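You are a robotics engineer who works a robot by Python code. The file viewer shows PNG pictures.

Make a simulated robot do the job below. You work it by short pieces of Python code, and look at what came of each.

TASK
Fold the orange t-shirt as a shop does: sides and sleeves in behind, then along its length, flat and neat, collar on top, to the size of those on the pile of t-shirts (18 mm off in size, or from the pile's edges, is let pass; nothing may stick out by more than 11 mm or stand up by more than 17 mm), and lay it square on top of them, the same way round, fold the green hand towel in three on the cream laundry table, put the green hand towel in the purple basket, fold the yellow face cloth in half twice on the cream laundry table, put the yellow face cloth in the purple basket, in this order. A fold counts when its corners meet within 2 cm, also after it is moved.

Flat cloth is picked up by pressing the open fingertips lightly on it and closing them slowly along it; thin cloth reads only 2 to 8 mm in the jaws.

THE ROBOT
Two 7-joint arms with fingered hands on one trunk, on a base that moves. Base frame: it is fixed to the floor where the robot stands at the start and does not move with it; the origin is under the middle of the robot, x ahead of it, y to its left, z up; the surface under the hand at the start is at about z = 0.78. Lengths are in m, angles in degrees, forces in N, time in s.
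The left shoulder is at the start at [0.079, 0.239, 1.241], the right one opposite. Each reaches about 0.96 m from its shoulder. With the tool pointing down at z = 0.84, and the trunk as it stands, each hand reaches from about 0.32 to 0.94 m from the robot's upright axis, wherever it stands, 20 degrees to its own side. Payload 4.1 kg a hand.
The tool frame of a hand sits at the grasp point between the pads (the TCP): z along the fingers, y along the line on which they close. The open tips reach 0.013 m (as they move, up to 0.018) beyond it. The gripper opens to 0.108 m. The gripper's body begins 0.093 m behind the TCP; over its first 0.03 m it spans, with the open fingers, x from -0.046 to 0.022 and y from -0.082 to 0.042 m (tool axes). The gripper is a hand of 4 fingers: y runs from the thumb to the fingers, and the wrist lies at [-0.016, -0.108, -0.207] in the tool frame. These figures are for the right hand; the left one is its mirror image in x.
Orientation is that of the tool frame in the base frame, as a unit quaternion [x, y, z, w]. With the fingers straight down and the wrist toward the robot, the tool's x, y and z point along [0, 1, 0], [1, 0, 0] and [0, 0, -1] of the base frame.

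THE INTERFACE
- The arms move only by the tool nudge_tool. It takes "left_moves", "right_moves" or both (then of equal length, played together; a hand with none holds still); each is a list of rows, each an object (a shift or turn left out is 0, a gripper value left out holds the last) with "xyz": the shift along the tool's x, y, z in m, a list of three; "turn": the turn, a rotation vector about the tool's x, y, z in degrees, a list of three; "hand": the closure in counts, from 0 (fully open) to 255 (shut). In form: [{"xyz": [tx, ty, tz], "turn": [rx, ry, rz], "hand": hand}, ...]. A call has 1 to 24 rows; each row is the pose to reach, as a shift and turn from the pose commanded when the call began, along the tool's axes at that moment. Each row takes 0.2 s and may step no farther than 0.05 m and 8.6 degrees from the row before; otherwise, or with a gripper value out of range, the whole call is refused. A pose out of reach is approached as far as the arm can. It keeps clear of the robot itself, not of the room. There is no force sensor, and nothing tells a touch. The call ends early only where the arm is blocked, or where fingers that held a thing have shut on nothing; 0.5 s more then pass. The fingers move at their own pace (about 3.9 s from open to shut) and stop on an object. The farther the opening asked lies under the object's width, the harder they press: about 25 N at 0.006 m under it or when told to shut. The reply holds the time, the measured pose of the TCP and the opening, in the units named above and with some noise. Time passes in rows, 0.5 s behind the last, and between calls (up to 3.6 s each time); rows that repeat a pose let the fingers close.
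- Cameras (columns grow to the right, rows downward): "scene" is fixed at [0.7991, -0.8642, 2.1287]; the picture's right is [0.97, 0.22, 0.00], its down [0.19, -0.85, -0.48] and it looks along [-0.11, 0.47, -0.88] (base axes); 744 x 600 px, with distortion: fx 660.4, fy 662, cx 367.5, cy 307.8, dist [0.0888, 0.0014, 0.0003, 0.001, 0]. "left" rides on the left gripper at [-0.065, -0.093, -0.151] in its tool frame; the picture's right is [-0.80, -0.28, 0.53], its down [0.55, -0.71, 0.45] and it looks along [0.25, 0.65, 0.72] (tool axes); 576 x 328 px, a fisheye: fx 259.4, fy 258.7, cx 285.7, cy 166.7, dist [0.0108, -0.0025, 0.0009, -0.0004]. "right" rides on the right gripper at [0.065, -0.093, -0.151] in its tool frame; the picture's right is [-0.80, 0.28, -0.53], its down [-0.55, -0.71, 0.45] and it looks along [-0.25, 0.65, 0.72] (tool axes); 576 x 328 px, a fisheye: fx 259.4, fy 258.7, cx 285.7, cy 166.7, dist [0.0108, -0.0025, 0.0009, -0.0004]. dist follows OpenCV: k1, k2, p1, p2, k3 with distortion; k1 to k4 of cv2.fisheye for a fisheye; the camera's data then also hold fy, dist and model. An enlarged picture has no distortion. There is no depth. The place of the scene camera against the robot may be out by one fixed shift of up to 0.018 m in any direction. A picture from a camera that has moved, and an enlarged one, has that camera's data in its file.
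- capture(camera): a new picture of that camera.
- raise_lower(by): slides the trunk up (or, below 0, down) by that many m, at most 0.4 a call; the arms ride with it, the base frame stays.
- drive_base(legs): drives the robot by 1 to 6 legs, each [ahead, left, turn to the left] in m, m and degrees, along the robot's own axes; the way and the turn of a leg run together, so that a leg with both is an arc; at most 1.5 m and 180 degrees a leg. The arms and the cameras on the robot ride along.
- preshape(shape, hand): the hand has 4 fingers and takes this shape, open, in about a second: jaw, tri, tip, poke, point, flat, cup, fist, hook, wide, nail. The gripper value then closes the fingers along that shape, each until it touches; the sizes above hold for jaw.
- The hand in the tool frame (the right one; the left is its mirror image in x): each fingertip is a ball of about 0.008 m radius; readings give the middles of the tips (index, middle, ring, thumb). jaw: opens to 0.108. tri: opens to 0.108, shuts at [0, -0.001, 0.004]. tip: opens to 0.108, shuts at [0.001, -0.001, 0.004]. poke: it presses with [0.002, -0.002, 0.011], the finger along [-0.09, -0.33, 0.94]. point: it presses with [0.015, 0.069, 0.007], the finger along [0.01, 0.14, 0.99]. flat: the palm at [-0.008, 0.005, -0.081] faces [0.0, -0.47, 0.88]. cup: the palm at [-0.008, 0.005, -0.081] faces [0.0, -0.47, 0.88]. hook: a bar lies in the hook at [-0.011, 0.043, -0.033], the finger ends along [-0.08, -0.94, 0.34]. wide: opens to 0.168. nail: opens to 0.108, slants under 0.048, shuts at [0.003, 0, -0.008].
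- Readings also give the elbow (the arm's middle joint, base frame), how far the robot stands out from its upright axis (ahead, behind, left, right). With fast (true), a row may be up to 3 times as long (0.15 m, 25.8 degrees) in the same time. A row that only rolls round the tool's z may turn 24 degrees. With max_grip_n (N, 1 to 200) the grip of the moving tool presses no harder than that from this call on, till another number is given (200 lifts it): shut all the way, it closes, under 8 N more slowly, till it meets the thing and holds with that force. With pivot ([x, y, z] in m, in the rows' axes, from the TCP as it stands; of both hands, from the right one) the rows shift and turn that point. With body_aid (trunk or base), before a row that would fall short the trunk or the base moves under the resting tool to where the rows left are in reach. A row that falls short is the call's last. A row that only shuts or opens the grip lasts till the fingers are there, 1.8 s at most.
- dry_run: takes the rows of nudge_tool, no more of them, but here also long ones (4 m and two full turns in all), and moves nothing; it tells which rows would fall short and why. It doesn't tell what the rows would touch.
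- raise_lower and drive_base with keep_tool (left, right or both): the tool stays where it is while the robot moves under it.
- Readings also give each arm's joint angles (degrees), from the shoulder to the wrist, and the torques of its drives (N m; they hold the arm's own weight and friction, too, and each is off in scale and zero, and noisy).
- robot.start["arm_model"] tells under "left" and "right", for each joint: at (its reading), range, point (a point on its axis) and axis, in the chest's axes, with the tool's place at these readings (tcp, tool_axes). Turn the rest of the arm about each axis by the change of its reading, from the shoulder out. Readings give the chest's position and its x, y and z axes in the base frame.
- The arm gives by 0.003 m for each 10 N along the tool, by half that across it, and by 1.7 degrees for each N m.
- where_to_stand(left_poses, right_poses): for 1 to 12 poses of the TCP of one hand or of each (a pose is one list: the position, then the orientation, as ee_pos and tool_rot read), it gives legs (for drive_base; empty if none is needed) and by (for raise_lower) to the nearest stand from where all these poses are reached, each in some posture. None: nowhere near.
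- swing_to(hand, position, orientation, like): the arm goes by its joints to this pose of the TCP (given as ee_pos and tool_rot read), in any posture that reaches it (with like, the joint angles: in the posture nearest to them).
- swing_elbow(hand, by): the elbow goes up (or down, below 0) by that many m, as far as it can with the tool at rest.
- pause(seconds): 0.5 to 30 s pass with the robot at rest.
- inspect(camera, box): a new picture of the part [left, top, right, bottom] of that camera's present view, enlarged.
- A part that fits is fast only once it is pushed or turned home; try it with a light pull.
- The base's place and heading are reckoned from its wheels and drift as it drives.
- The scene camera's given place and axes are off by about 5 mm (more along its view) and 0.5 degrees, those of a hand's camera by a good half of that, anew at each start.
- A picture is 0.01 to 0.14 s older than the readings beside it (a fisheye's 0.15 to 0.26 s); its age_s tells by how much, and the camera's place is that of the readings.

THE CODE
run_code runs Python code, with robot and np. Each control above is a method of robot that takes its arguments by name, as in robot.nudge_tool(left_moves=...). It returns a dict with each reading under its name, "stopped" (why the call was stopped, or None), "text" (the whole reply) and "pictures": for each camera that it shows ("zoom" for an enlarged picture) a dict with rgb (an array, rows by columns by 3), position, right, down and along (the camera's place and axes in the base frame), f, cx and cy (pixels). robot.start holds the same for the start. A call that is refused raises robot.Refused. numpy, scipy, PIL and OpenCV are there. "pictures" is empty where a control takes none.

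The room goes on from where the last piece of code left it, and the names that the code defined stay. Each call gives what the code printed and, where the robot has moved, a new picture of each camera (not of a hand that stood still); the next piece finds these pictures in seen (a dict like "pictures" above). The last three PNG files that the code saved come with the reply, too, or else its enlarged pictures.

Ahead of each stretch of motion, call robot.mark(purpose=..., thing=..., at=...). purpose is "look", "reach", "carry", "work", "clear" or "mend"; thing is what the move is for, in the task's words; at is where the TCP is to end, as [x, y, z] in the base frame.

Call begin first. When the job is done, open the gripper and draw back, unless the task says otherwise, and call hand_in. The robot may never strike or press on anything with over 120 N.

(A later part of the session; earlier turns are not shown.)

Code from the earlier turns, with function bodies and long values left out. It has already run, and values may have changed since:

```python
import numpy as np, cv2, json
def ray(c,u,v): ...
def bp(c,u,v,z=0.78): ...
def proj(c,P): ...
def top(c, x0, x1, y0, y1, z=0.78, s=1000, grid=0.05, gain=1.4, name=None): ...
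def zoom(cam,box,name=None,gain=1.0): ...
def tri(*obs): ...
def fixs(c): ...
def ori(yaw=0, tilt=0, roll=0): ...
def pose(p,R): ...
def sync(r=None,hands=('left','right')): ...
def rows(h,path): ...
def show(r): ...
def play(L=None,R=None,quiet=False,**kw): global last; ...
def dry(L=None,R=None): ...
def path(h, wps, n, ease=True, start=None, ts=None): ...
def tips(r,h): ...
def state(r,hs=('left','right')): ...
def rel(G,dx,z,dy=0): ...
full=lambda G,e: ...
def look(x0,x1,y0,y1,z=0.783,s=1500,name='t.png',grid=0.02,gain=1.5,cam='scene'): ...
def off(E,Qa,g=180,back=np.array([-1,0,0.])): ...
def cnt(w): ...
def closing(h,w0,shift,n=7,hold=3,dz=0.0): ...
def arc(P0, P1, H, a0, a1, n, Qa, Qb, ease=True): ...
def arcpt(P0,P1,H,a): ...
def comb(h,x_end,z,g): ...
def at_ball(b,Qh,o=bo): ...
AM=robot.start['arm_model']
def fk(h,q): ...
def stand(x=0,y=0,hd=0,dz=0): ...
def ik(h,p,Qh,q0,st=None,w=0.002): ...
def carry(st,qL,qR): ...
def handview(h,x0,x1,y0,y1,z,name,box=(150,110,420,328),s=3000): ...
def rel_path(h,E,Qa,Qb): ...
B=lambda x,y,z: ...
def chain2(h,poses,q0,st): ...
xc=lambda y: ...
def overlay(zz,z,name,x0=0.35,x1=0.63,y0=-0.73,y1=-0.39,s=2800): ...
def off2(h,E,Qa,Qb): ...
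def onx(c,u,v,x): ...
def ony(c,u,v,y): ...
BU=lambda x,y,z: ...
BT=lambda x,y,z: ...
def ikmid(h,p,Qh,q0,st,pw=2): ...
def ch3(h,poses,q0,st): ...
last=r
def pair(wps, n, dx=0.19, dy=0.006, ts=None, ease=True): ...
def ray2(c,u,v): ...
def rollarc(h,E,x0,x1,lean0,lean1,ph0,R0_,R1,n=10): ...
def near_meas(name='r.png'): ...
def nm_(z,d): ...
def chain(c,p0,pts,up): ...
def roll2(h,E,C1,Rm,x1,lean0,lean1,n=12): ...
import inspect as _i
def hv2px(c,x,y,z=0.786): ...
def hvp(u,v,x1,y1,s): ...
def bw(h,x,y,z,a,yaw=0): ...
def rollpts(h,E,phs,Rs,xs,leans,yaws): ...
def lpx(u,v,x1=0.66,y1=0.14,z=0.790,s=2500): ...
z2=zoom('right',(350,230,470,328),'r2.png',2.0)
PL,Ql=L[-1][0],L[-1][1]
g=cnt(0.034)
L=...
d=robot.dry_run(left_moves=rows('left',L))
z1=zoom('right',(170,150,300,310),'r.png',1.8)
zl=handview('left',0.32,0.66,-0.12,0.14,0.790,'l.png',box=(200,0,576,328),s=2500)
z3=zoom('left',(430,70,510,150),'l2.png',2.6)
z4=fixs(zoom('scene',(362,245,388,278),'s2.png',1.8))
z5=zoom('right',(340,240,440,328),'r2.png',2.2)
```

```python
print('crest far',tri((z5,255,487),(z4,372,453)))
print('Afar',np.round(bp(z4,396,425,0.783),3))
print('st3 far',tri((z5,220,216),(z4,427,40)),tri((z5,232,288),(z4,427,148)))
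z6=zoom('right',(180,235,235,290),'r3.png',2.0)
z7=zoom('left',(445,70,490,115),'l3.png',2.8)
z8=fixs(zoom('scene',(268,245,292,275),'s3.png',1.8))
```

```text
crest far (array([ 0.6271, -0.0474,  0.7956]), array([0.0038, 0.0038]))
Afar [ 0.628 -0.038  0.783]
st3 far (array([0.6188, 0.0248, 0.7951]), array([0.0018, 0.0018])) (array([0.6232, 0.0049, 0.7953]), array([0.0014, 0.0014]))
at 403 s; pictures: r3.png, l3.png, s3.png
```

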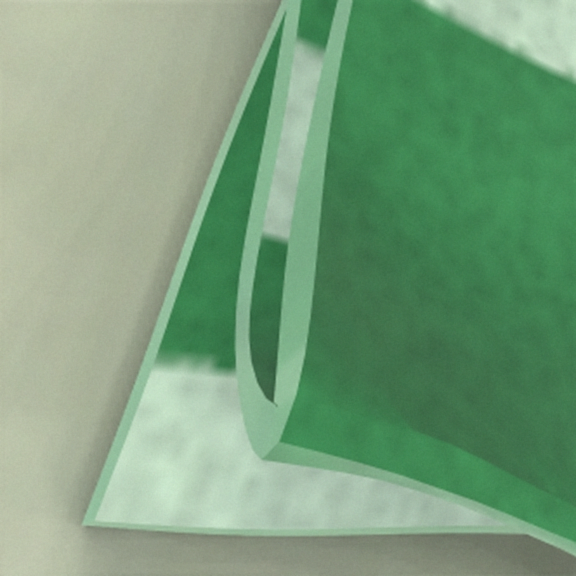

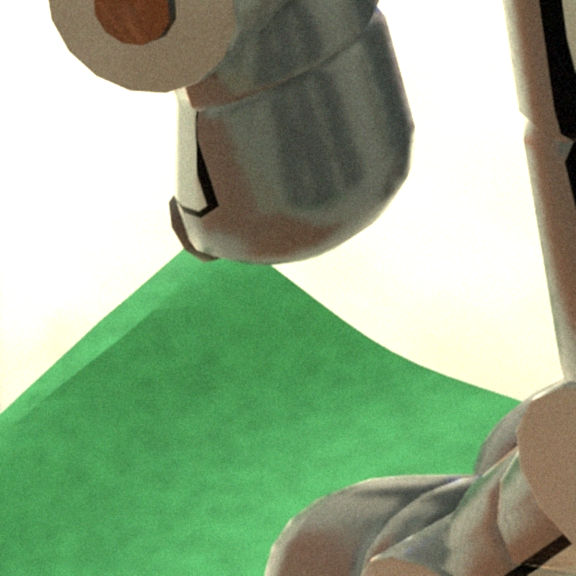

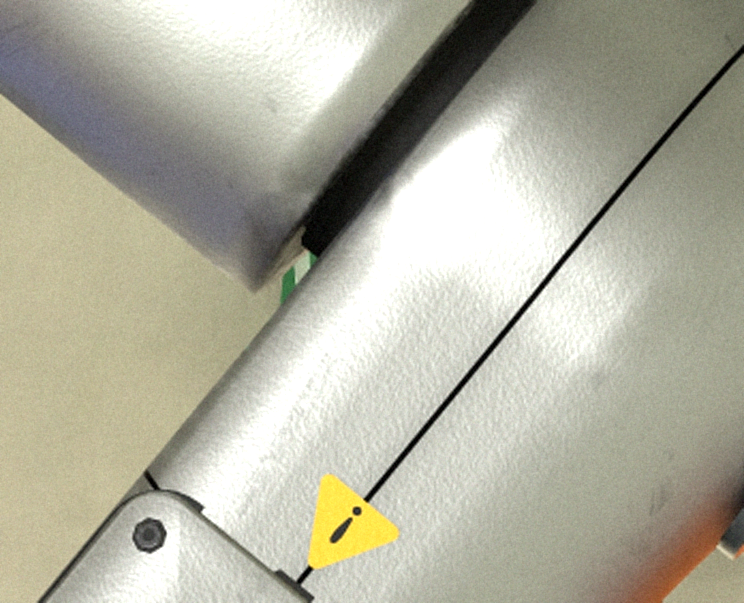

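```python
print('crest near',tri((z6,272,452),(z7,222,225)))
print('A near',np.round(bp(z6,87,523,0.783),4))
print(z6['position'],z7['position'])
print(last['left_joint angles'],last['right_joint angles'])
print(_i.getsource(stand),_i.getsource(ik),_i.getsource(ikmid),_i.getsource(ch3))
```

```text
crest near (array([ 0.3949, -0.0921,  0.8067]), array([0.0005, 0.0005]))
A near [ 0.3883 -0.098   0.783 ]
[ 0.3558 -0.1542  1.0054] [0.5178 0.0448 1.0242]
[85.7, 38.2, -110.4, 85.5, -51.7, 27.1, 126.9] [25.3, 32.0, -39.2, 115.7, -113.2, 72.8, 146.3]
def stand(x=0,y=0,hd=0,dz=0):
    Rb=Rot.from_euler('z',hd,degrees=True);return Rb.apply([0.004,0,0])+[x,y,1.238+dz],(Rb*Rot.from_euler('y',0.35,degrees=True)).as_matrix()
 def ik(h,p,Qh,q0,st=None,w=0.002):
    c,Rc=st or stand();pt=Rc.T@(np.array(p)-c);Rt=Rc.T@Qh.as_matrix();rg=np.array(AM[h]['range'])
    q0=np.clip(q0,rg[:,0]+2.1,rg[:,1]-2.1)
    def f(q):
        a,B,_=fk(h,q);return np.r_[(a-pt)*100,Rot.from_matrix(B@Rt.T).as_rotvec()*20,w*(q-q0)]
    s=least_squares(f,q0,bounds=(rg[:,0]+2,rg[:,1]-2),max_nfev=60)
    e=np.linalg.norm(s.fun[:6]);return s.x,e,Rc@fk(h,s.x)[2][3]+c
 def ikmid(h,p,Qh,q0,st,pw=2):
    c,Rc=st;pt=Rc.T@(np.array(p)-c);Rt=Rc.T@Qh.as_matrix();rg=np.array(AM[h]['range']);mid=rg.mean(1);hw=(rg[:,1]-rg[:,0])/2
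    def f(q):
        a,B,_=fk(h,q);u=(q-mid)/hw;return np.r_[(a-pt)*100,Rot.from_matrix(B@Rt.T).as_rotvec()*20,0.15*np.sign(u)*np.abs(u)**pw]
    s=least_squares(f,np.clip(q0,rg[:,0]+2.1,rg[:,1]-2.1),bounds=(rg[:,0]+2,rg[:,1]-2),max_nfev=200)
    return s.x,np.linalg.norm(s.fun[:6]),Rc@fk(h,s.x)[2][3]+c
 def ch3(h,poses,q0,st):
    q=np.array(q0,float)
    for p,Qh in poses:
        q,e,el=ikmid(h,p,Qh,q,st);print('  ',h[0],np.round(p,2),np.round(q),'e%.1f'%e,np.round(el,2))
at 403 s; pictures: none, as the robot has not moved
```

```python
th=np.radians(13);u_=np.array([-np.sin(th),np.cos(th),0]);v_=np.array([np.cos(th),np.sin(th),0])
tip=np.array([0.395,-0.092,0])+0.022*v_
print('A edge',np.round(bp(z6,300,533,0.783),3),np.round(bp(z6,520,533,0.783),3),'tip',tip)
def tcp_for(thumb,Q,dist):
    # TCP such that the thumb ball stands at 'thumb' for a given tip distance
    return np.array(thumb)-Q.apply([0.001,-dist/2,0.003])
Q1=ori(103,12);Q2=ori(103,15)
T=tip-0.009*u_+[0,0,0.7925]
P1=tcp_for(T,Q1,0.053);P2=tcp_for(T+[0,0,0.003],Q2,0.026)
for P,Q,dd in((P1,Q1,0.053),(P2,Q2,0.026)): print(np.round(P,4),'index bottom',np.round(P+Q.apply([0.009,dd/2,0.004])-[0,0,0.008],4))
robot.mark(purpose='mend',thing='green hand towel',at=[float(a) for a in np.round(P2,3)])
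R=path('right',[(P1+[0.001,-0.005,0.028],Q1,165),(P1,Q1,165)],8,ts=[0.6,1])
R+=path('right',[(P2,Q2,226)],6,ease=False,start=(P1,Q1,165))
d=robot.dry_run(right_moves=rows('right',R));print(d['text'][:100])
if 'every row' in d['text']:
    r=play(None,R);state(r,('right',));print(tips(r,'right'))
    z1=zoom('right',(190,110,350,290),'r.png',1.8)
    zl=handview('left',0.32,0.66,-0.14,0.12,0.790,'l.png',box=(200,0,576,328),s=2500)
```

```text
A edge [ 0.406 -0.09   0.783] [ 0.426 -0.08   0.783] tip [ 0.4164 -0.0871  0.    ]
[ 0.4137 -0.0709  0.8009] index bottom [ 0.399  -0.0469  0.7945]
[ 0.4168 -0.0841  0.8018] index bottom [ 0.405  -0.0729  0.7933]
every row is in reach
right fingertips at the last pose, as now bent (base frame): [[0.403, -0.067, 
left [0.5904, -0.0292, 0.8657] err mm [ 0.4  0.8 -0.3] rot [ 0.2 -0.1 -0.1] w 0.0346 elbow [0.461, 0.314, 1.255]
right [0.4159, -0.0847, 0.8012] err mm [-0.9 -0.6 -0.6] rot [-0.2 -0.1  0.1] w 0.015 elbow [0.257, -0.492, 0.94]
t 406.4 out [0.68, 0.29, 0.43, 0.53] chest [0.0321, -0.0647, 1.2401]
  right z 0.8012 dz -0.6 w 0.015 tipz [0.7926 0.793  0.7956 0.7898] loc [ 0.0133  0.0041  0.014   0.0039  0.0108  0.0004 -0.0088  0.0012] tq [15.21, 6.36, 7.76, 5.95, 1.2, -0.52]
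[[ 0.4043 -0.0731  0.8006]
 [ 0.4222 -0.0683  0.801 ]
 [ 0.4409 -0.0681  0.8036]
 [ 0.4166 -0.093   0.7978]]
at 406 s; pictures: scene, right, r.png, l.png
```

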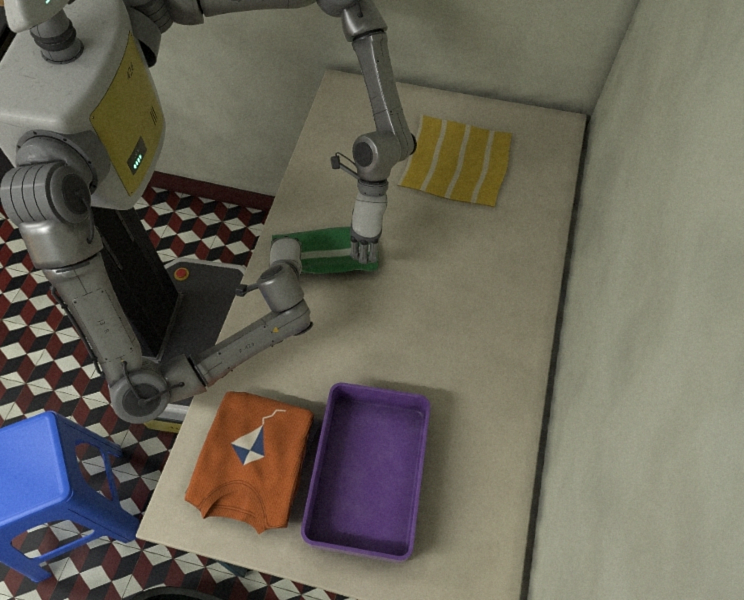

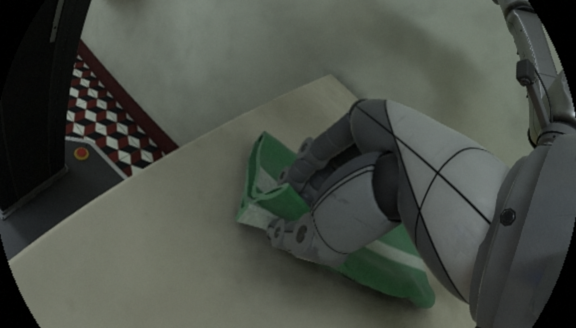

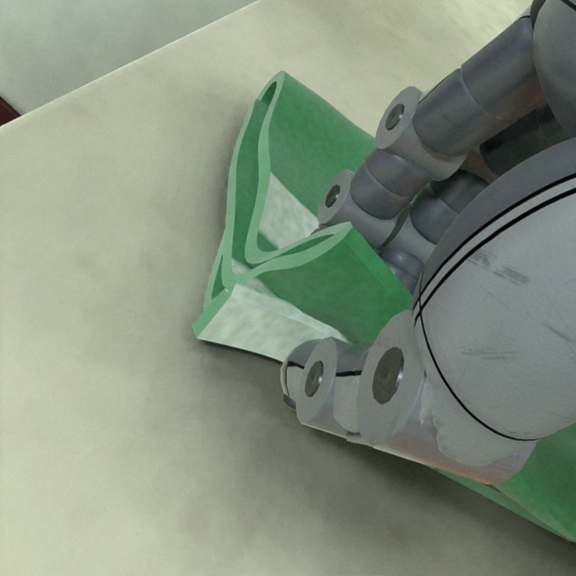

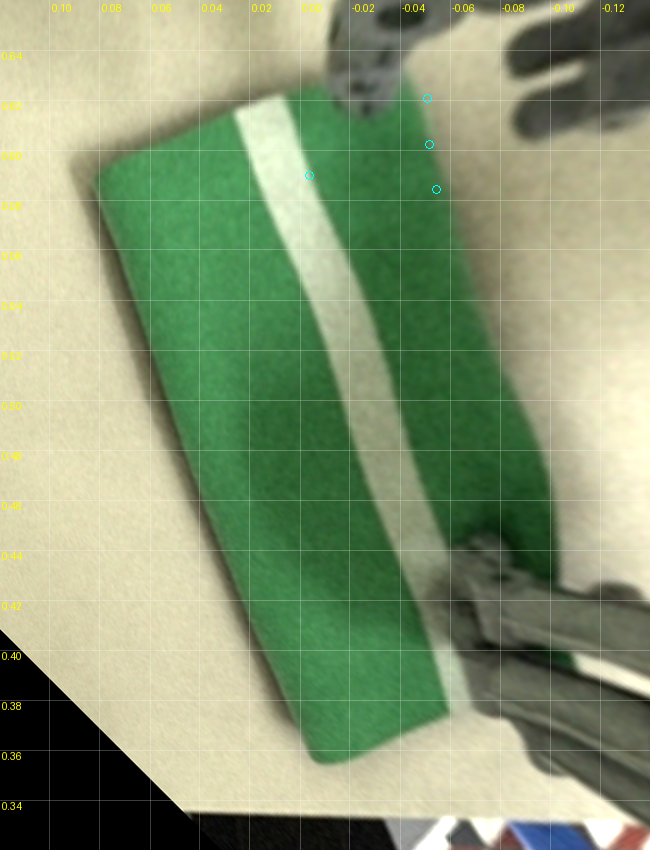

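```python
def tcp_idx(index,Q,dist): return np.array(index)-Q.apply([0.009,dist/2,0.004])
Qa=ori(105,8);Qb=ori(108,1)
W=[(tcp_idx([0.404,-0.075,0.806],Qa,0.045),Qa,184),(tcp_idx([0.411,-0.103,0.812],Qb,0.05),Qb,172),(tcp_idx([0.412,-0.106,0.7965],Qb,0.05),Qb,None)]
robot.mark(purpose='mend',thing='green hand towel',at=[float(a) for a in np.round(W[-1][0],3)])
R=path('right',W,10,ts=[0.35,0.72,1],ease=False)
r=play(None,R);state(r,('right',));print(tips(r,'right'))
z1=zoom('right',(190,110,350,290),'r.png',1.8)
zl=handview('left',0.32,0.66,-0.16,0.10,0.790,'l.png',box=(200,0,576,328),s=2500)
```

```text
left [0.5902, -0.0292, 0.8659] err mm [ 0.2  0.8 -0.1] rot [ 0.2 -0.1 -0.1] w 0.0346 elbow [0.461, 0.314, 1.255]
right [0.4274, -0.1272, 0.8008] err mm [-0.9 -0.1  0.7] rot [ 0.3 -0.1  0.1] w 0.0352 elbow [0.296, -0.508, 0.972]
t 408.9 out [0.68, 0.29, 0.43, 0.54] chest [0.0319, -0.0647, 1.2403]
  right z 0.8008 dz 0.7 w 0.0352 tipz [0.7896 0.7902 0.7937 0.7895] loc [ 0.0236  0.0037  0.0245  0.0032  0.0254 -0.0003 -0.0262  0.0027] tq [14.98, 8.31, 7.85, 4.32, 0.9, -0.3]
[[ 0.4117 -0.1074  0.7976]
 [ 0.429  -0.1008  0.7982]
 [ 0.4459 -0.0945  0.8017]
 [ 0.4369 -0.1516  0.7975]]
at 409 s; pictures: scene, right, r.png, l.png
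```

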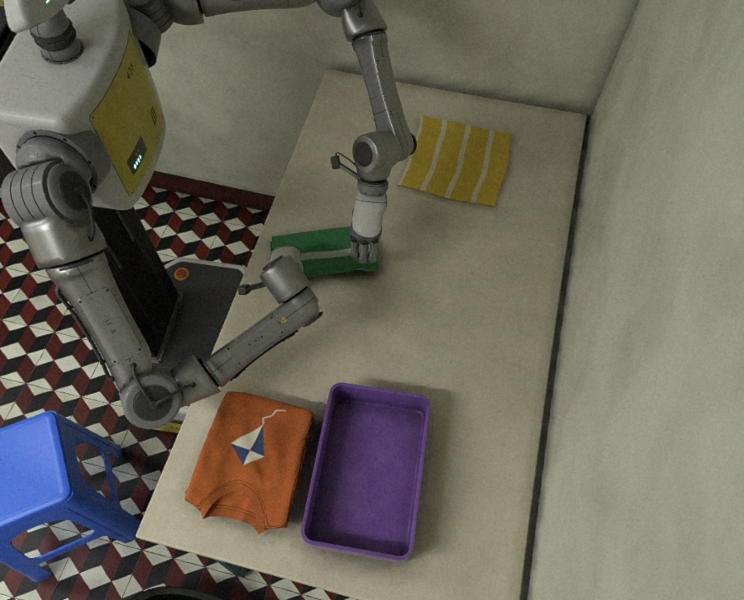

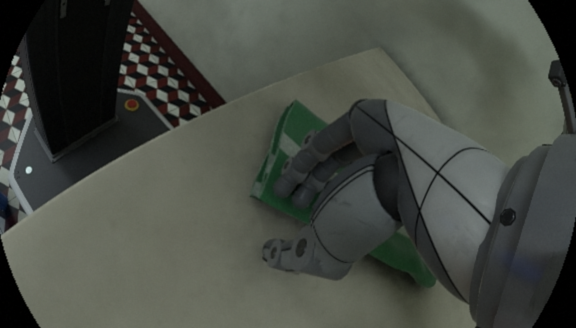

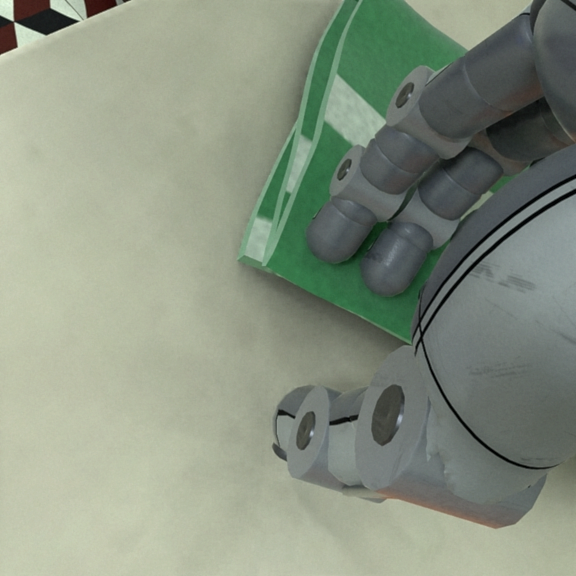

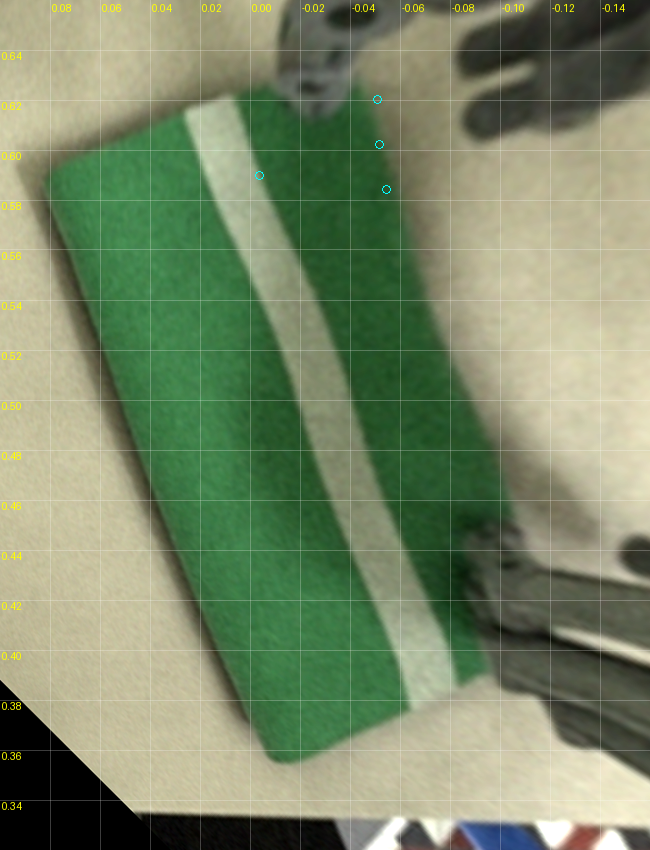

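```python
nm_(z1,dict(An=(241,261,0.783),crest=(266,266,0.79),st3=(337,74,0.796)))
print(np.array(AM['left']['range']),np.array(AM['right']['range']))
ql=last['left_joint angles'];qr=last['right_joint angles'];print(ql,qr)
for dz in (0,0.12,0.24):
    st=stand(0.028,-0.066,3.7,dz);print('dz',dz)
    ch3('left',[((0.585,0.0,0.87),ori(-110,0)),((0.585,0.01,0.83),ori(-135,0)),((0.58,0.012,0.797),ori(-160,0))],ql,st)
    ch3('right',[((0.42,-0.09,0.85),ori(80,0)),((0.42,-0.07,0.83),ori(50,0)),((0.412,-0.052,0.797),ori(20,0))],qr,st)
```

```text
An [ 0.401 -0.123  0.783] [ 0.401 -0.126  0.787]
crest [ 0.406 -0.123  0.79 ] [ 0.406 -0.126  0.794]
st3 [ 0.379 -0.057  0.796] [ 0.379 -0.061  0.8  ]
[[ -66.  170.]
 [ -23.  147.]
 [-147.  147.]
 [   2.  144.]
 [-164.  164.]
 [-115.  115.]
 [-172.  172.]] [[ -66.  170.]
 [ -23.  147.]
 [-147.  147.]
 [   2.  144.]
 [-164.  164.]
 [-115.  115.]
 [-172.  172.]]
[85.7, 38.1, -110.4, 85.4, -51.7, 27.1, 126.9] [22.6, 40.3, -41.0, 106.1, -102.6, 73.0, 119.8]
dz 0
   l [0.58 0.   0.87] [ 68.  40. -84.  76. -59.  57.  99.] e0.0 [0.43 0.35 1.16]
   l [0.58 0.01 0.83] [ 69.  32. -88.  62. -55.  72.  72.] e0.0 [0.45 0.3  1.14]
   l [0.58 0.01 0.8 ] [ 71.  23. -94.  50. -57.  84.  48.] e0.0 [0.46 0.24 1.13]
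   r [ 0.42 -0.09  0.85] [  22.   36.  -36.  121. -122.   75.  160.] e0.0 [ 0.29 -0.49  0.95]
   r [ 0.42 -0.07  0.83] [   2.   12.  -21.  129. -156.   89.  167.] e0.0 [ 0.16 -0.37  0.86]
   r [ 0.41 -0.05  0.8 ] [ -13.    1.  -14.  127. -162.   77.  170.] e5.5 [ 0.05 -0.31  0.86]
dz 0.12
   l [0.58 0.   0.87] [ 58.  31. -81.  62. -63.  56.  89.] e0.0 [0.41 0.31 1.2 ]
   l [0.58 0.01 0.83] [ 60.  21. -86.  42. -60.  72.  60.] e0.0 [0.43 0.25 1.18]
   l [0.58 0.01 0.8 ] [ 61.   8. -93.  21. -62.  86.  33.] e0.0 [0.43 0.16 1.17]
   r [ 0.42 -0.09  0.85] [  12.   31.  -38.  107. -127.   64.  144.] e0.0 [ 0.23 -0.47  1.03]
   r [ 0.42 -0.07  0.83] [  -8.    9.  -20.  113. -158.   69.  153.] e0.0 [ 0.09 -0.35  0.98]
   r [ 0.41 -0.05  0.8 ] [ -30.  -21.   -4.  109. -162.   48.  133.] e3.8 [-0.03 -0.16  1.03]
dz 0.24
   l [0.58 0.   0.87] [ 50.  18. -81.  36. -60.  57.  71.] e0.0 [0.39 0.24 1.25]
   l [0.58 0.01 0.83] [  56.    3. -145.   11.    3.   69.   35.] e1.1 [0.39 0.15 1.24]
   l [0.58 0.01 0.8 ] [  55.    0. -145.    8.  -11.   71.   20.] e3.7 [0.38 0.14 1.23]
   r [ 0.42 -0.09  0.85] [  11.   29.  -46.   86. -123.   47.  130.] e0.0 [ 0.22 -0.45  1.14]
   r [ 0.42 -0.07  0.83] [  -9.    6.  -19.   91. -154.   50.  140.] e0.0 [ 0.08 -0.33  1.1 ]
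   r [ 0.41 -0.05  0.8 ] [ -23.  -21.    2.   85. -162.   31.  128.] e1.8 [ 0.   -0.17  1.13]
at 409 s; pictures: none, as the robot has not moved
```

```python
print(robot.start['left_joint angles'],robot.start['right_joint angles'])
qn=[10,30,-40,110,30,-70,0]
st=stand(0.028,-0.066,3.7,0)
print('pick, natural');ch3('right',[((0.412,-0.052,0.90),ori(20,0)),((0.412,-0.052,0.797),ori(20,0)),((0.46,-0.15,0.95),ori(55,0))],qn,st)
st=stand(0.028,-0.066,3.7,0.08)
print('pick, natural +8');ch3('right',[((0.412,-0.052,0.90),ori(20,0)),((0.412,-0.052,0.797),ori(20,0)),((0.46,-0.15,0.95),ori(55,0))],qn,st)
for S in ((0.14,-0.16,-15,0),(0.14,-0.22,-25,0),(0.13,-0.3,-10,0),(0.14,-0.16,-30,0)):
    st=stand(*S);print(S)
    ch3('right',[((0.62,-0.45,0.95),ori(70,0)),((0.723,-0.615,0.95),ori(93,-10)),((0.723,-0.615,0.82),ori(93,-15))],[20,30,-40,90,70,-70,-60],st)
    ch3('left',[((0.66,-0.30,0.95),ori(-110,0)),((0.713,-0.435,0.95),ori(-87,-10)),((0.713,-0.435,0.82),ori(-87,-15))],[69,32,-88,62,-55,72,72],st)
```

```text
[25.4, 53.4, -16.2, 129.2, 41.3, -94.1, 46.2] [75.7, 49.2, -56.9, 117.6, -124.1, 94.5, -102.2]
pick, natural
   r [ 0.41 -0.05  0.9 ] [   6.    1.  -54.  137.  -19. -109.   30.] e0.0 [ 0.17 -0.28  0.86]
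   r [ 0.41 -0.05  0.8 ] [  3.  14. -60. 127. -17. -90.  44.] e0.0 [ 0.15 -0.36  0.86]
   r [ 0.46 -0.15  0.95] [  16.   13.  -19.  142.   37. -113.    1.] e2.3 [ 0.26 -0.36  0.89]
pick, natural +8
   r [ 0.41 -0.05  0.9 ] [  4.  12. -59. 129. -17. -94.  41.] e0.0 [ 0.16 -0.35  0.94]
   r [ 0.41 -0.05  0.8 ] [  3.  18. -64. 116. -18. -76.  52.] e0.0 [ 0.15 -0.39  0.95]
   r [ 0.46 -0.15  0.95] [ 40.  60. -76. 141.  24. -57.  47.] e0.0 [ 0.34 -0.58  1.18]
(0.14, -0.16, -15, 0)
   r [ 0.62 -0.45  0.95] [ 53.  63. -56. 121.  91. -57. -23.] e0.0 [ 0.32 -0.76  1.17]
   r [ 0.72 -0.62  0.95] [ 67.  53. -61.  76. 109. -83. -75.] e0.0 [ 0.4  -0.71  1.2 ]
   r [ 0.72 -0.62  0.82] [ 59.  45. -62.  70.  96. -76. -78.] e0.0 [ 0.41 -0.68  1.13]
   l [ 0.66 -0.3   0.95] [ 80.  46. -91.  92. -61.  41. 129.] e0.0 [0.67 0.11 1.24]
   l [ 0.71 -0.44  0.95] [ 93.  23. -99.  66. -65.  43. 159.] e0.0 [ 0.66 -0.05  1.28]
   l [ 0.71 -0.44  0.82] [ 77.  13. -89.  51. -81.  49. 156.] e0.0 [ 0.64 -0.08  1.16]
(0.14, -0.22, -25, 0)
   r [ 0.62 -0.45  0.95] [ 64.  45. -65. 116.  86. -57. -17.] e0.0 [ 0.33 -0.78  1.16]
   r [ 0.72 -0.62  0.95] [ 75.  35. -64.  70. 106. -83. -72.] e0.0 [ 0.4  -0.73  1.2 ]
   r [ 0.72 -0.62  0.82] [ 66.  27. -66.  63.  94. -76. -76.] e0.0 [ 0.41 -0.69  1.13]
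   l [ 0.66 -0.3   0.95] [ 68.  68. -82. 106. -67.  42. 131.] e0.0 [0.67 0.12 1.24]
   l [ 0.71 -0.44  0.95] [ 87.  46. -95.  86. -78.  42. 170.] e0.0 [ 0.7  -0.05  1.28]
   l [ 0.71 -0.44  0.82] [  64.   36.  -74.   75. -100.   55.  167.] e0.0 [ 0.68 -0.06  1.13]
(0.13, -0.3, -10, 0)
   r [ 0.62 -0.45  0.95] [ 57.  55. -64. 128.  73. -55.   2.] e0.0 [ 0.41 -0.84  1.15]
   r [ 0.72 -0.62  0.95] [ 67.  54. -63.  93. 105. -74. -55.] e0.0 [ 0.43 -0.83  1.2 ]
   r [ 0.72 -0.62  0.82] [ 58.  46. -66.  87.  91. -69. -58.] e0.0 [ 0.44 -0.8   1.13]
   l [ 0.66 -0.3   0.95] [ 72.  57. -84.  97. -60.  49. 117.] e0.0 [0.6  0.1  1.23]
   l [ 0.71 -0.44  0.95] [ 90.  36. -98.  80. -67.  42. 154.] e0.0 [ 0.64 -0.06  1.28]
   l [ 0.71 -0.44  0.82] [ 73.  27. -87.  68. -86.  49. 154.] e0.0 [ 0.63 -0.09  1.16]
(0.14, -0.16, -30, 0)
   r [ 0.62 -0.45  0.95] [ 65.  43. -63. 108.  94. -61. -29.] e0.0 [ 0.3  -0.73  1.16]
   r [ 0.72 -0.62  0.95] [ 78.  26. -61.  50. 104. -90. -85.] e0.0 [ 0.4  -0.64  1.2 ]
   r [ 0.72 -0.62  0.82] [ 70.  16. -60.  38.  91. -83. -94.] e0.0 [ 0.42 -0.59  1.13]
   l [ 0.66 -0.3   0.95] [ 70.  67. -85. 105. -69.  39. 137.] e0.0 [0.7  0.12 1.25]
   l [ 0.71 -0.44  0.95] [  93.   44. -106.   83.  -69.   35.  170.] e0.0 [ 0.71 -0.06  1.31]
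   l [ 0.71 -0.44  0.82] [ 74.  36. -91.  70. -87.  44. 170.] e0.0 [ 0.7  -0.08  1.18]
at 409 s; pictures: none, as the robot has not moved
```

```python
robot.mark(purpose='clear',thing='green hand towel',at=[0.425,-0.125,0.885])
R=path('right',[((0.428,-0.127,0.83),Qb,None),((0.425,-0.125,0.885),ori(104,1),None)],5,ts=[0.4,1])
r=play(None,R)
z1=zoom('right',(190,130,310,290),'r.png',1.8)
zl=handview('left',0.32,0.66,-0.16,0.10,0.790,'l.png',box=(200,0,576,328),s=2500)
zs=fixs(zoom('scene',(255,205,395,315),'s.png',1.6))
```

```text
left [0.5903, -0.0293, 0.8657] err mm [ 0.3  0.7 -0.3] rot [ 0.2 -0.1 -0.1] w 0.0346 elbow [0.461, 0.314, 1.255]
right [0.4247, -0.1256, 0.8848] err mm [-0.3 -0.6 -0.2] rot [ 0.1 -0.3  0. ] w 0.0349 elbow [0.322, -0.517, 0.999]
t 410.3 out [0.68, 0.29, 0.43, 0.55] chest [0.0323, -0.0648, 1.2401]
at 410 s; pictures: scene, right, r.png, l.png, s.png
```

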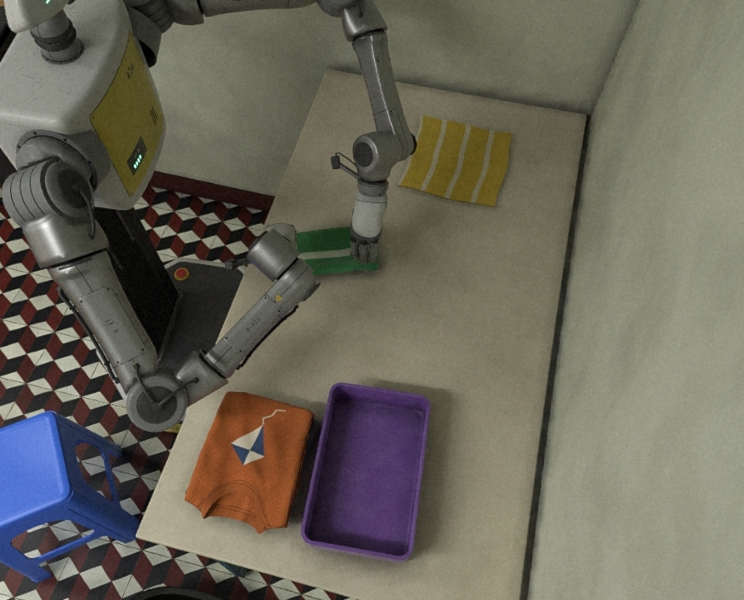

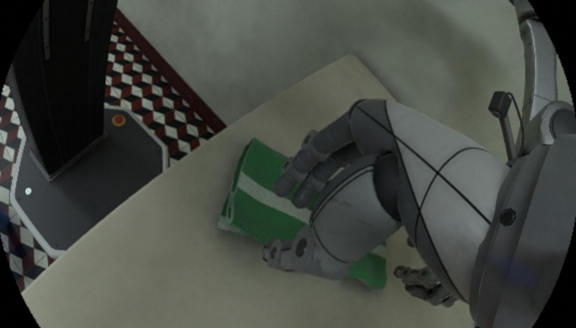

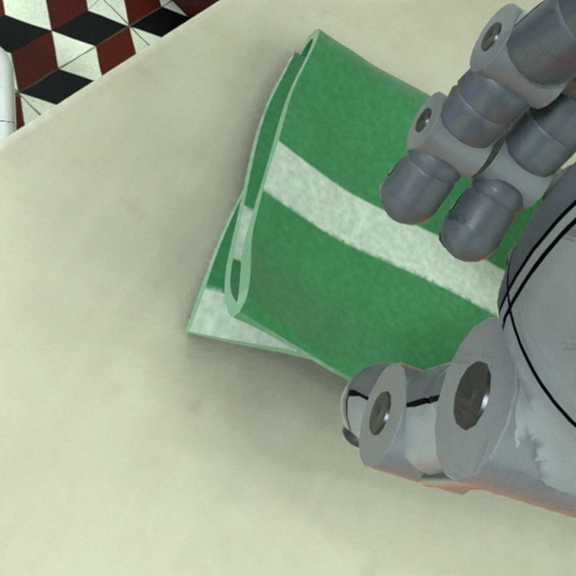

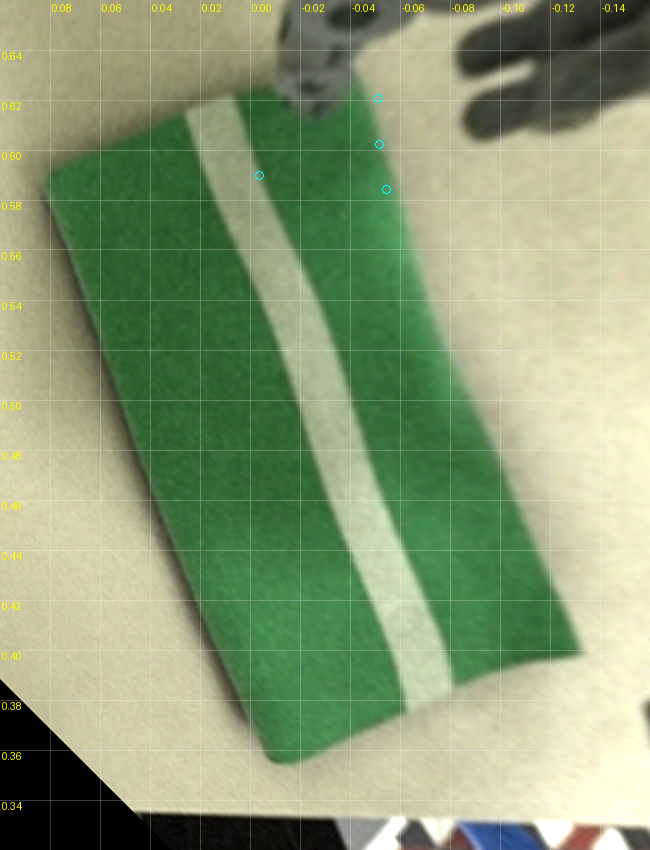

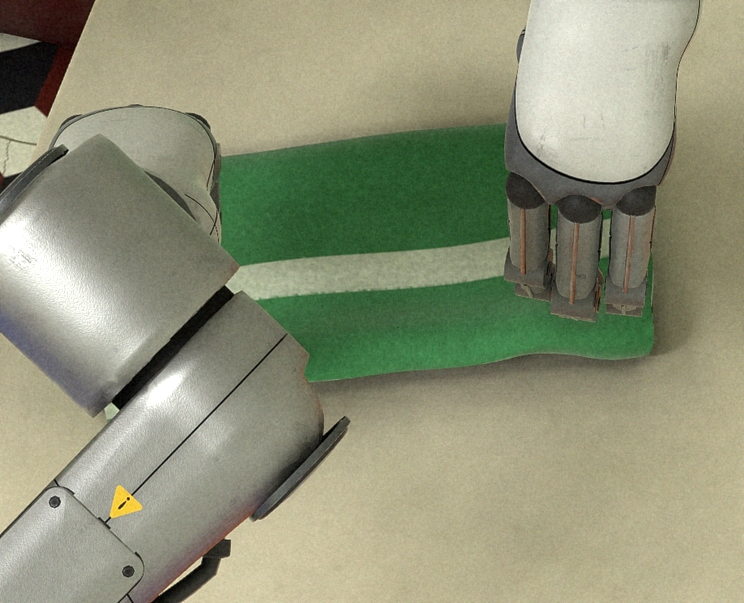

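```python
def lpx(u,v,x1=0.66,y1=0.10,z=0.790,s=2500): return proj(zl,[[x1-v/s,y1-u/s,z]])[0]
print('crest',tri((z1,235,314),(zl,*lpx(582,654))))
print('st3',tri((z1,281,142),(zl,*lpx(408,711))),tri((z1,265,191),(zl,*lpx(453,685))))
print('fold',tri((z1,318,31),(zl,*lpx(272,760))))
nm_(z1,dict(An=(188,331,0.783),Bn=(296,54,0.788)))
z6=zoom('right',(210,185,262,240),'r3.png',2.0)
z7=zoom('right',(228,130,272,175),'r4.png',2.0)
```

```text
crest (array([ 0.4065, -0.1194,  0.8074]), array([0.0008, 0.0008]))
st3 (array([ 0.3805, -0.058 ,  0.8005]), array([0.0014, 0.0014])) (array([ 0.3888, -0.0761,  0.7986]), array([0.002, 0.002]))
fold (array([ 0.36  , -0.0062,  0.799 ]), array([0.002, 0.002]))
An [ 0.401 -0.121  0.783] [ 0.4   -0.123  0.787]
Bn [ 0.358 -0.011  0.788] [ 0.359 -0.015  0.792]
at 410 s; pictures: r3.png, r4.png
```

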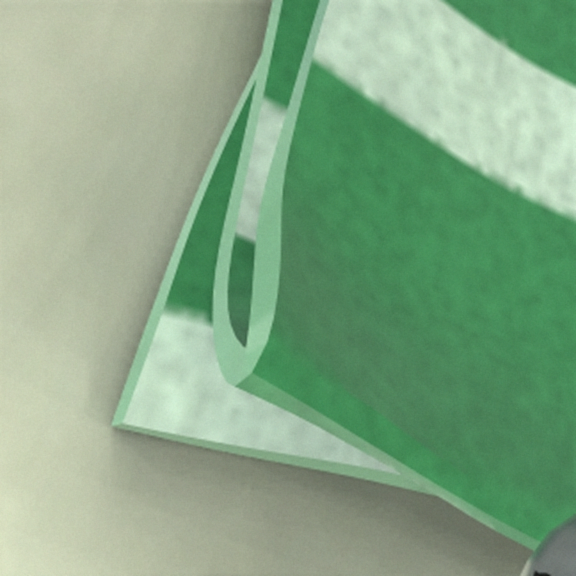

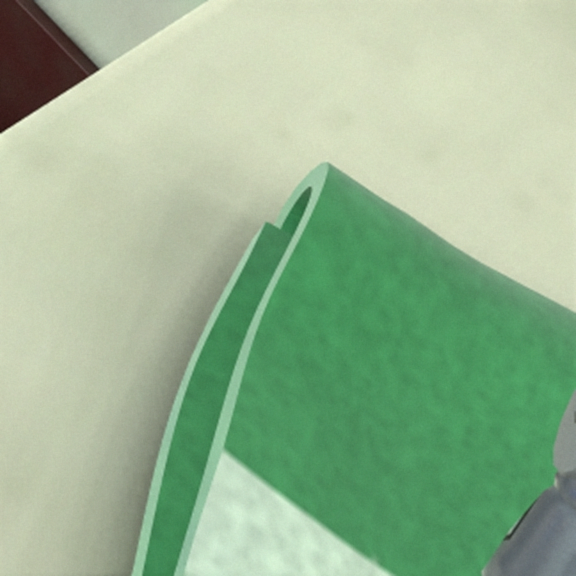

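```python
print('A near',tri((z1,188,331),(zs,107,414)))
th=np.radians(22);u_=np.array([-np.sin(th),np.cos(th),0]);v_=np.array([np.cos(th),np.sin(th),0])
T=np.array([0.4065,-0.119,0])+0.020*v_+0.005*u_
Qp=ori(112,1.6);P1=T+0.027*u_+[0,0,0.7988];P2=P1+0.015*u_
robot.mark(purpose='mend',thing='green hand towel',at=[float(a) for a in np.round(P2,3)])
R=path('right',[(P1+[0,0,0.035],Qp,166),(P1,Qp,166)],8,ts=[0.55,1])
R+=path('right',[(P2,Qp,255)],7,ease=False,start=(P1,Qp,166))+[(P2,Qp,255)]
d=robot.dry_run(right_moves=rows('right',R));print(d['text'][:100])
if 'every row' in d['text']:
    r=play(None,R,max_grip_n=10);state(r,('right',));print(tips(r,'right'))
    z1=zoom('right',(190,110,350,290),'r.png',1.8)
    zl=handview('left',0.32,0.66,-0.16,0.10,0.790,'l.png',box=(200,0,576,328),s=2500)
```

```text
A near (array([ 0.4003, -0.122 ,  0.781 ]), array([0.0016, 0.0016]))
every row is in reach
right fingertips at the last pose, as now bent (base frame): [[0.39, -0.049, 0
left [0.5902, -0.0292, 0.8658] err mm [ 0.2  0.8 -0.2] rot [ 0.2 -0.1 -0.1] w 0.0346 elbow [0.461, 0.314, 1.255]
right [0.4075, -0.0683, 0.7999] err mm [ 0.1 -0.4  1.1] rot [ 0.2 -0.2 -0.1] w 0.0218 elbow [0.319, -0.465, 0.958]
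t 414.0 out [0.68, 0.29, 0.43, 0.5] chest [0.0319, -0.0646, 1.2402]
  right z 0.7999 dz 1.1 w 0.0218 tipz [0.7896 0.7888 0.7913 0.7896] loc [ 0.0144  0.0027  0.0148  0.0036  0.014   0.0011 -0.0137  0.0019] tq [15.86, 4.41, 6.94, 4.4, 0.83, -0.56]
[[ 0.3951 -0.0577  0.7976]
 [ 0.4111 -0.0508  0.7968]
 [ 0.4282 -0.0449  0.7993]
 [ 0.4122 -0.0811  0.7976]]
at 414 s; pictures: scene, right, r.png, l.png
```

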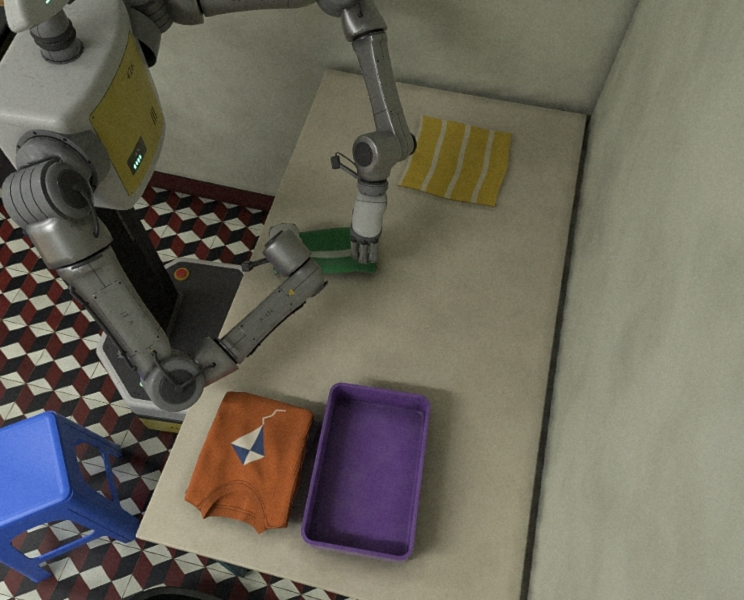

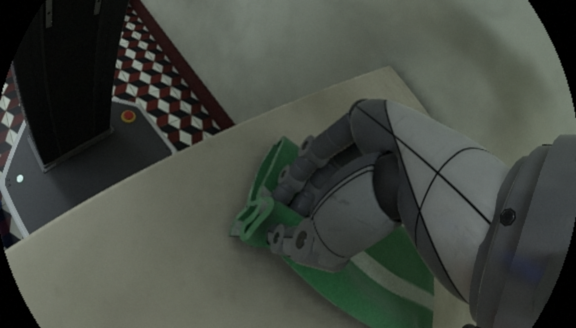

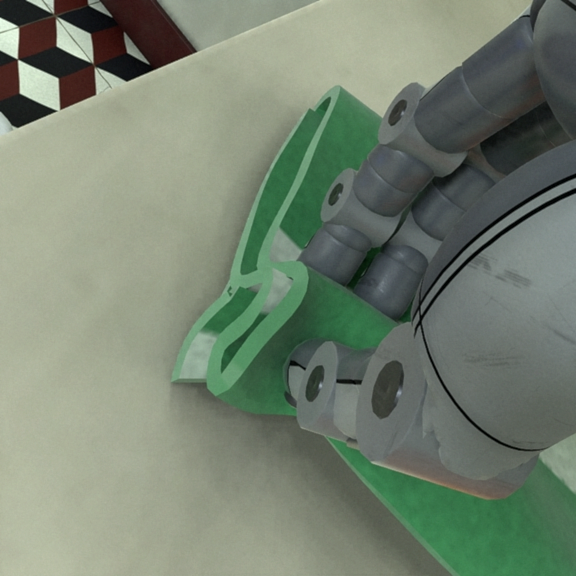

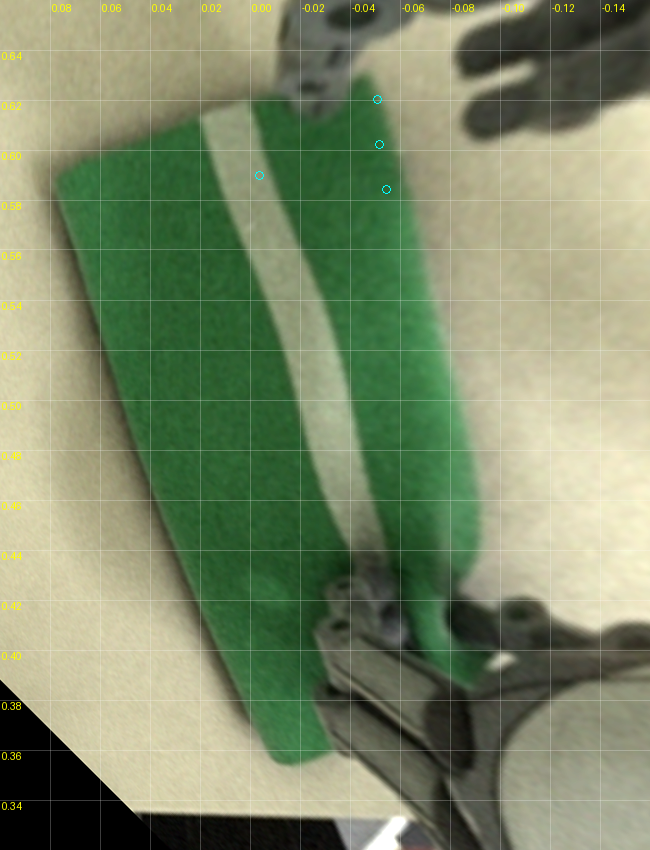

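```python
robot.mark(purpose='clear',thing='green hand towel',at=[0.425,-0.11,0.89])
P3=P2-0.016*u_+[0,0,0.005]
R=path('right',[(P2+[0,0,0.004],Qp,250),(P3,Qp,150)],8,ease=False,ts=[0.12,1])
R+=path('right',[(P3+[0,0,0.03],Qp,None),((0.425,-0.11,0.89),ori(106,1),None)],5,start=(P3,Qp,150),ts=[0.4,1])
r=play(None,R)
z1=zoom('right',(190,130,310,290),'r.png',1.8)
zl=handview('left',0.32,0.66,-0.16,0.10,0.790,'l.png',box=(200,0,576,328),s=2500)
zs=fixs(zoom('scene',(255,205,395,315),'s.png',1.6))
```

```text
left [0.5905, -0.0292, 0.8656] err mm [ 0.5  0.8 -0.4] rot [ 0.2 -0.1 -0.1] w 0.0346 elbow [0.461, 0.314, 1.255]
right [0.4244, -0.1104, 0.8895] err mm [-0.6 -0.4 -0.5] rot [-0.2 -0.3  0.1] w 0.0454 elbow [0.337, -0.503, 0.999]
t 417.1 out [0.68, 0.29, 0.43, 0.54] chest [0.0325, -0.0647, 1.2401]
at 417 s; pictures: scene, right, r.png, l.png, s.png
```

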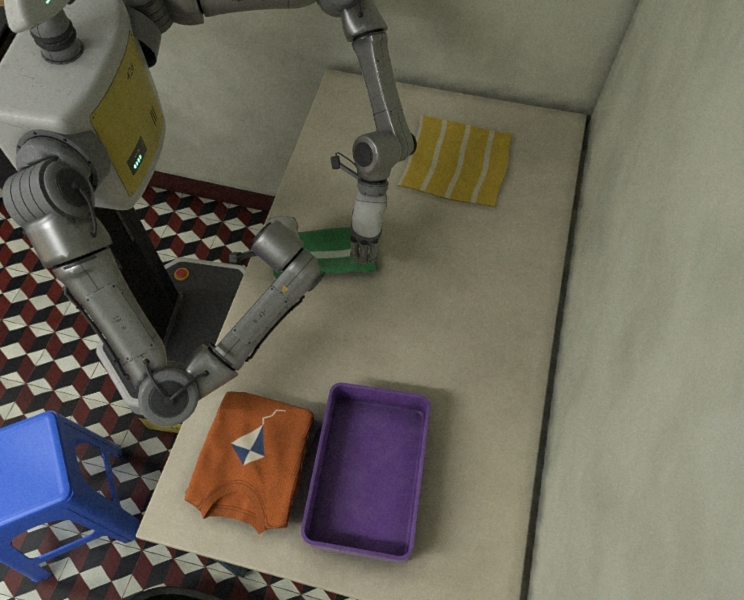

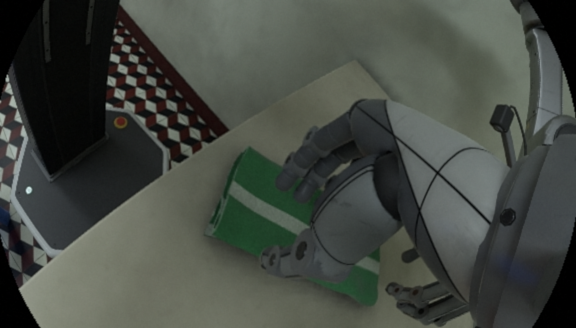

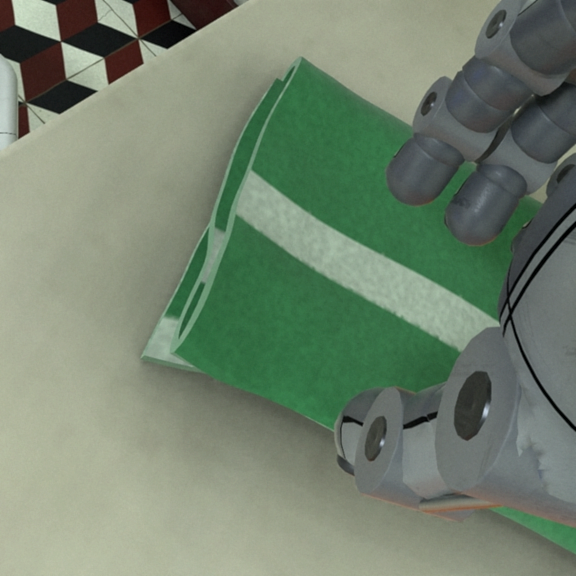

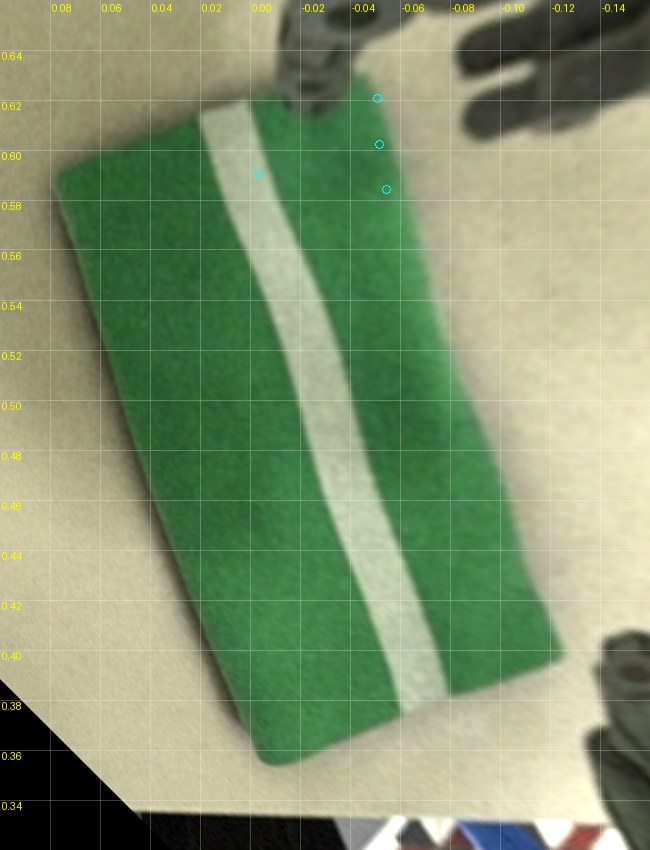

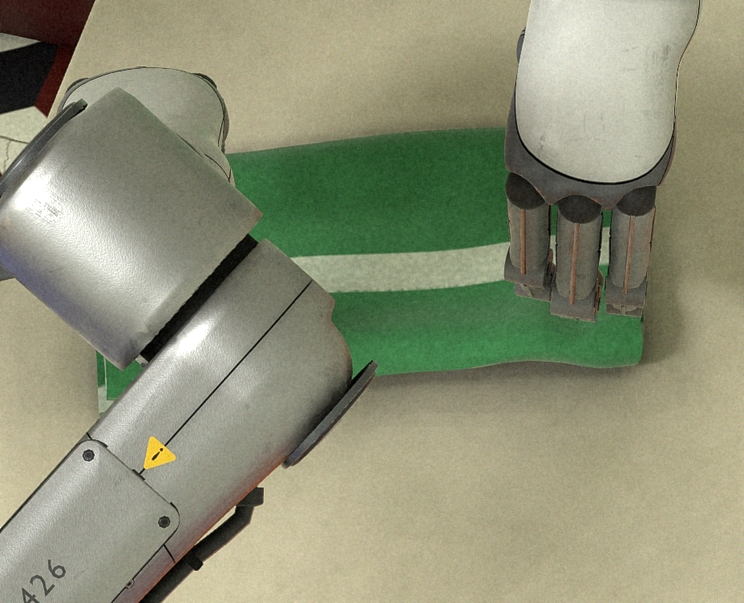

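```python
print('crest',tri((z1,174,351),(zl,*lpx(564,657))))
print('crest s',tri((z1,174,351),(zs,108,402)))
print('st3',tri((z1,251,169),(zl,*lpx(402,714))))
print('fold',tri((z1,302,57),(zl,*lpx(267,762))))
print('A',tri((z1,142,356),(zs,99,413)))
nm_(z1,dict(An=(142,356,0.783),Bn=(279,79,0.788)))
```

```text
crest (array([ 0.4011, -0.1194,  0.7983]), array([0.0005, 0.0005]))
crest s (array([ 0.4003, -0.1162,  0.7842]), array([0.0029, 0.0029]))
st3 (array([ 0.3775, -0.0568,  0.7979]), array([0.0017, 0.0017]))
fold (array([ 0.3585, -0.0045,  0.7979]), array([0.002, 0.002]))
A (array([ 0.3951, -0.119 ,  0.7749]), array([0.0016, 0.0016]))
An [ 0.396 -0.121  0.783] [ 0.395 -0.122  0.787]
Bn [ 0.357 -0.011  0.788] [ 0.357 -0.014  0.792]
at 417 s; pictures: none, as the robot has not moved
```

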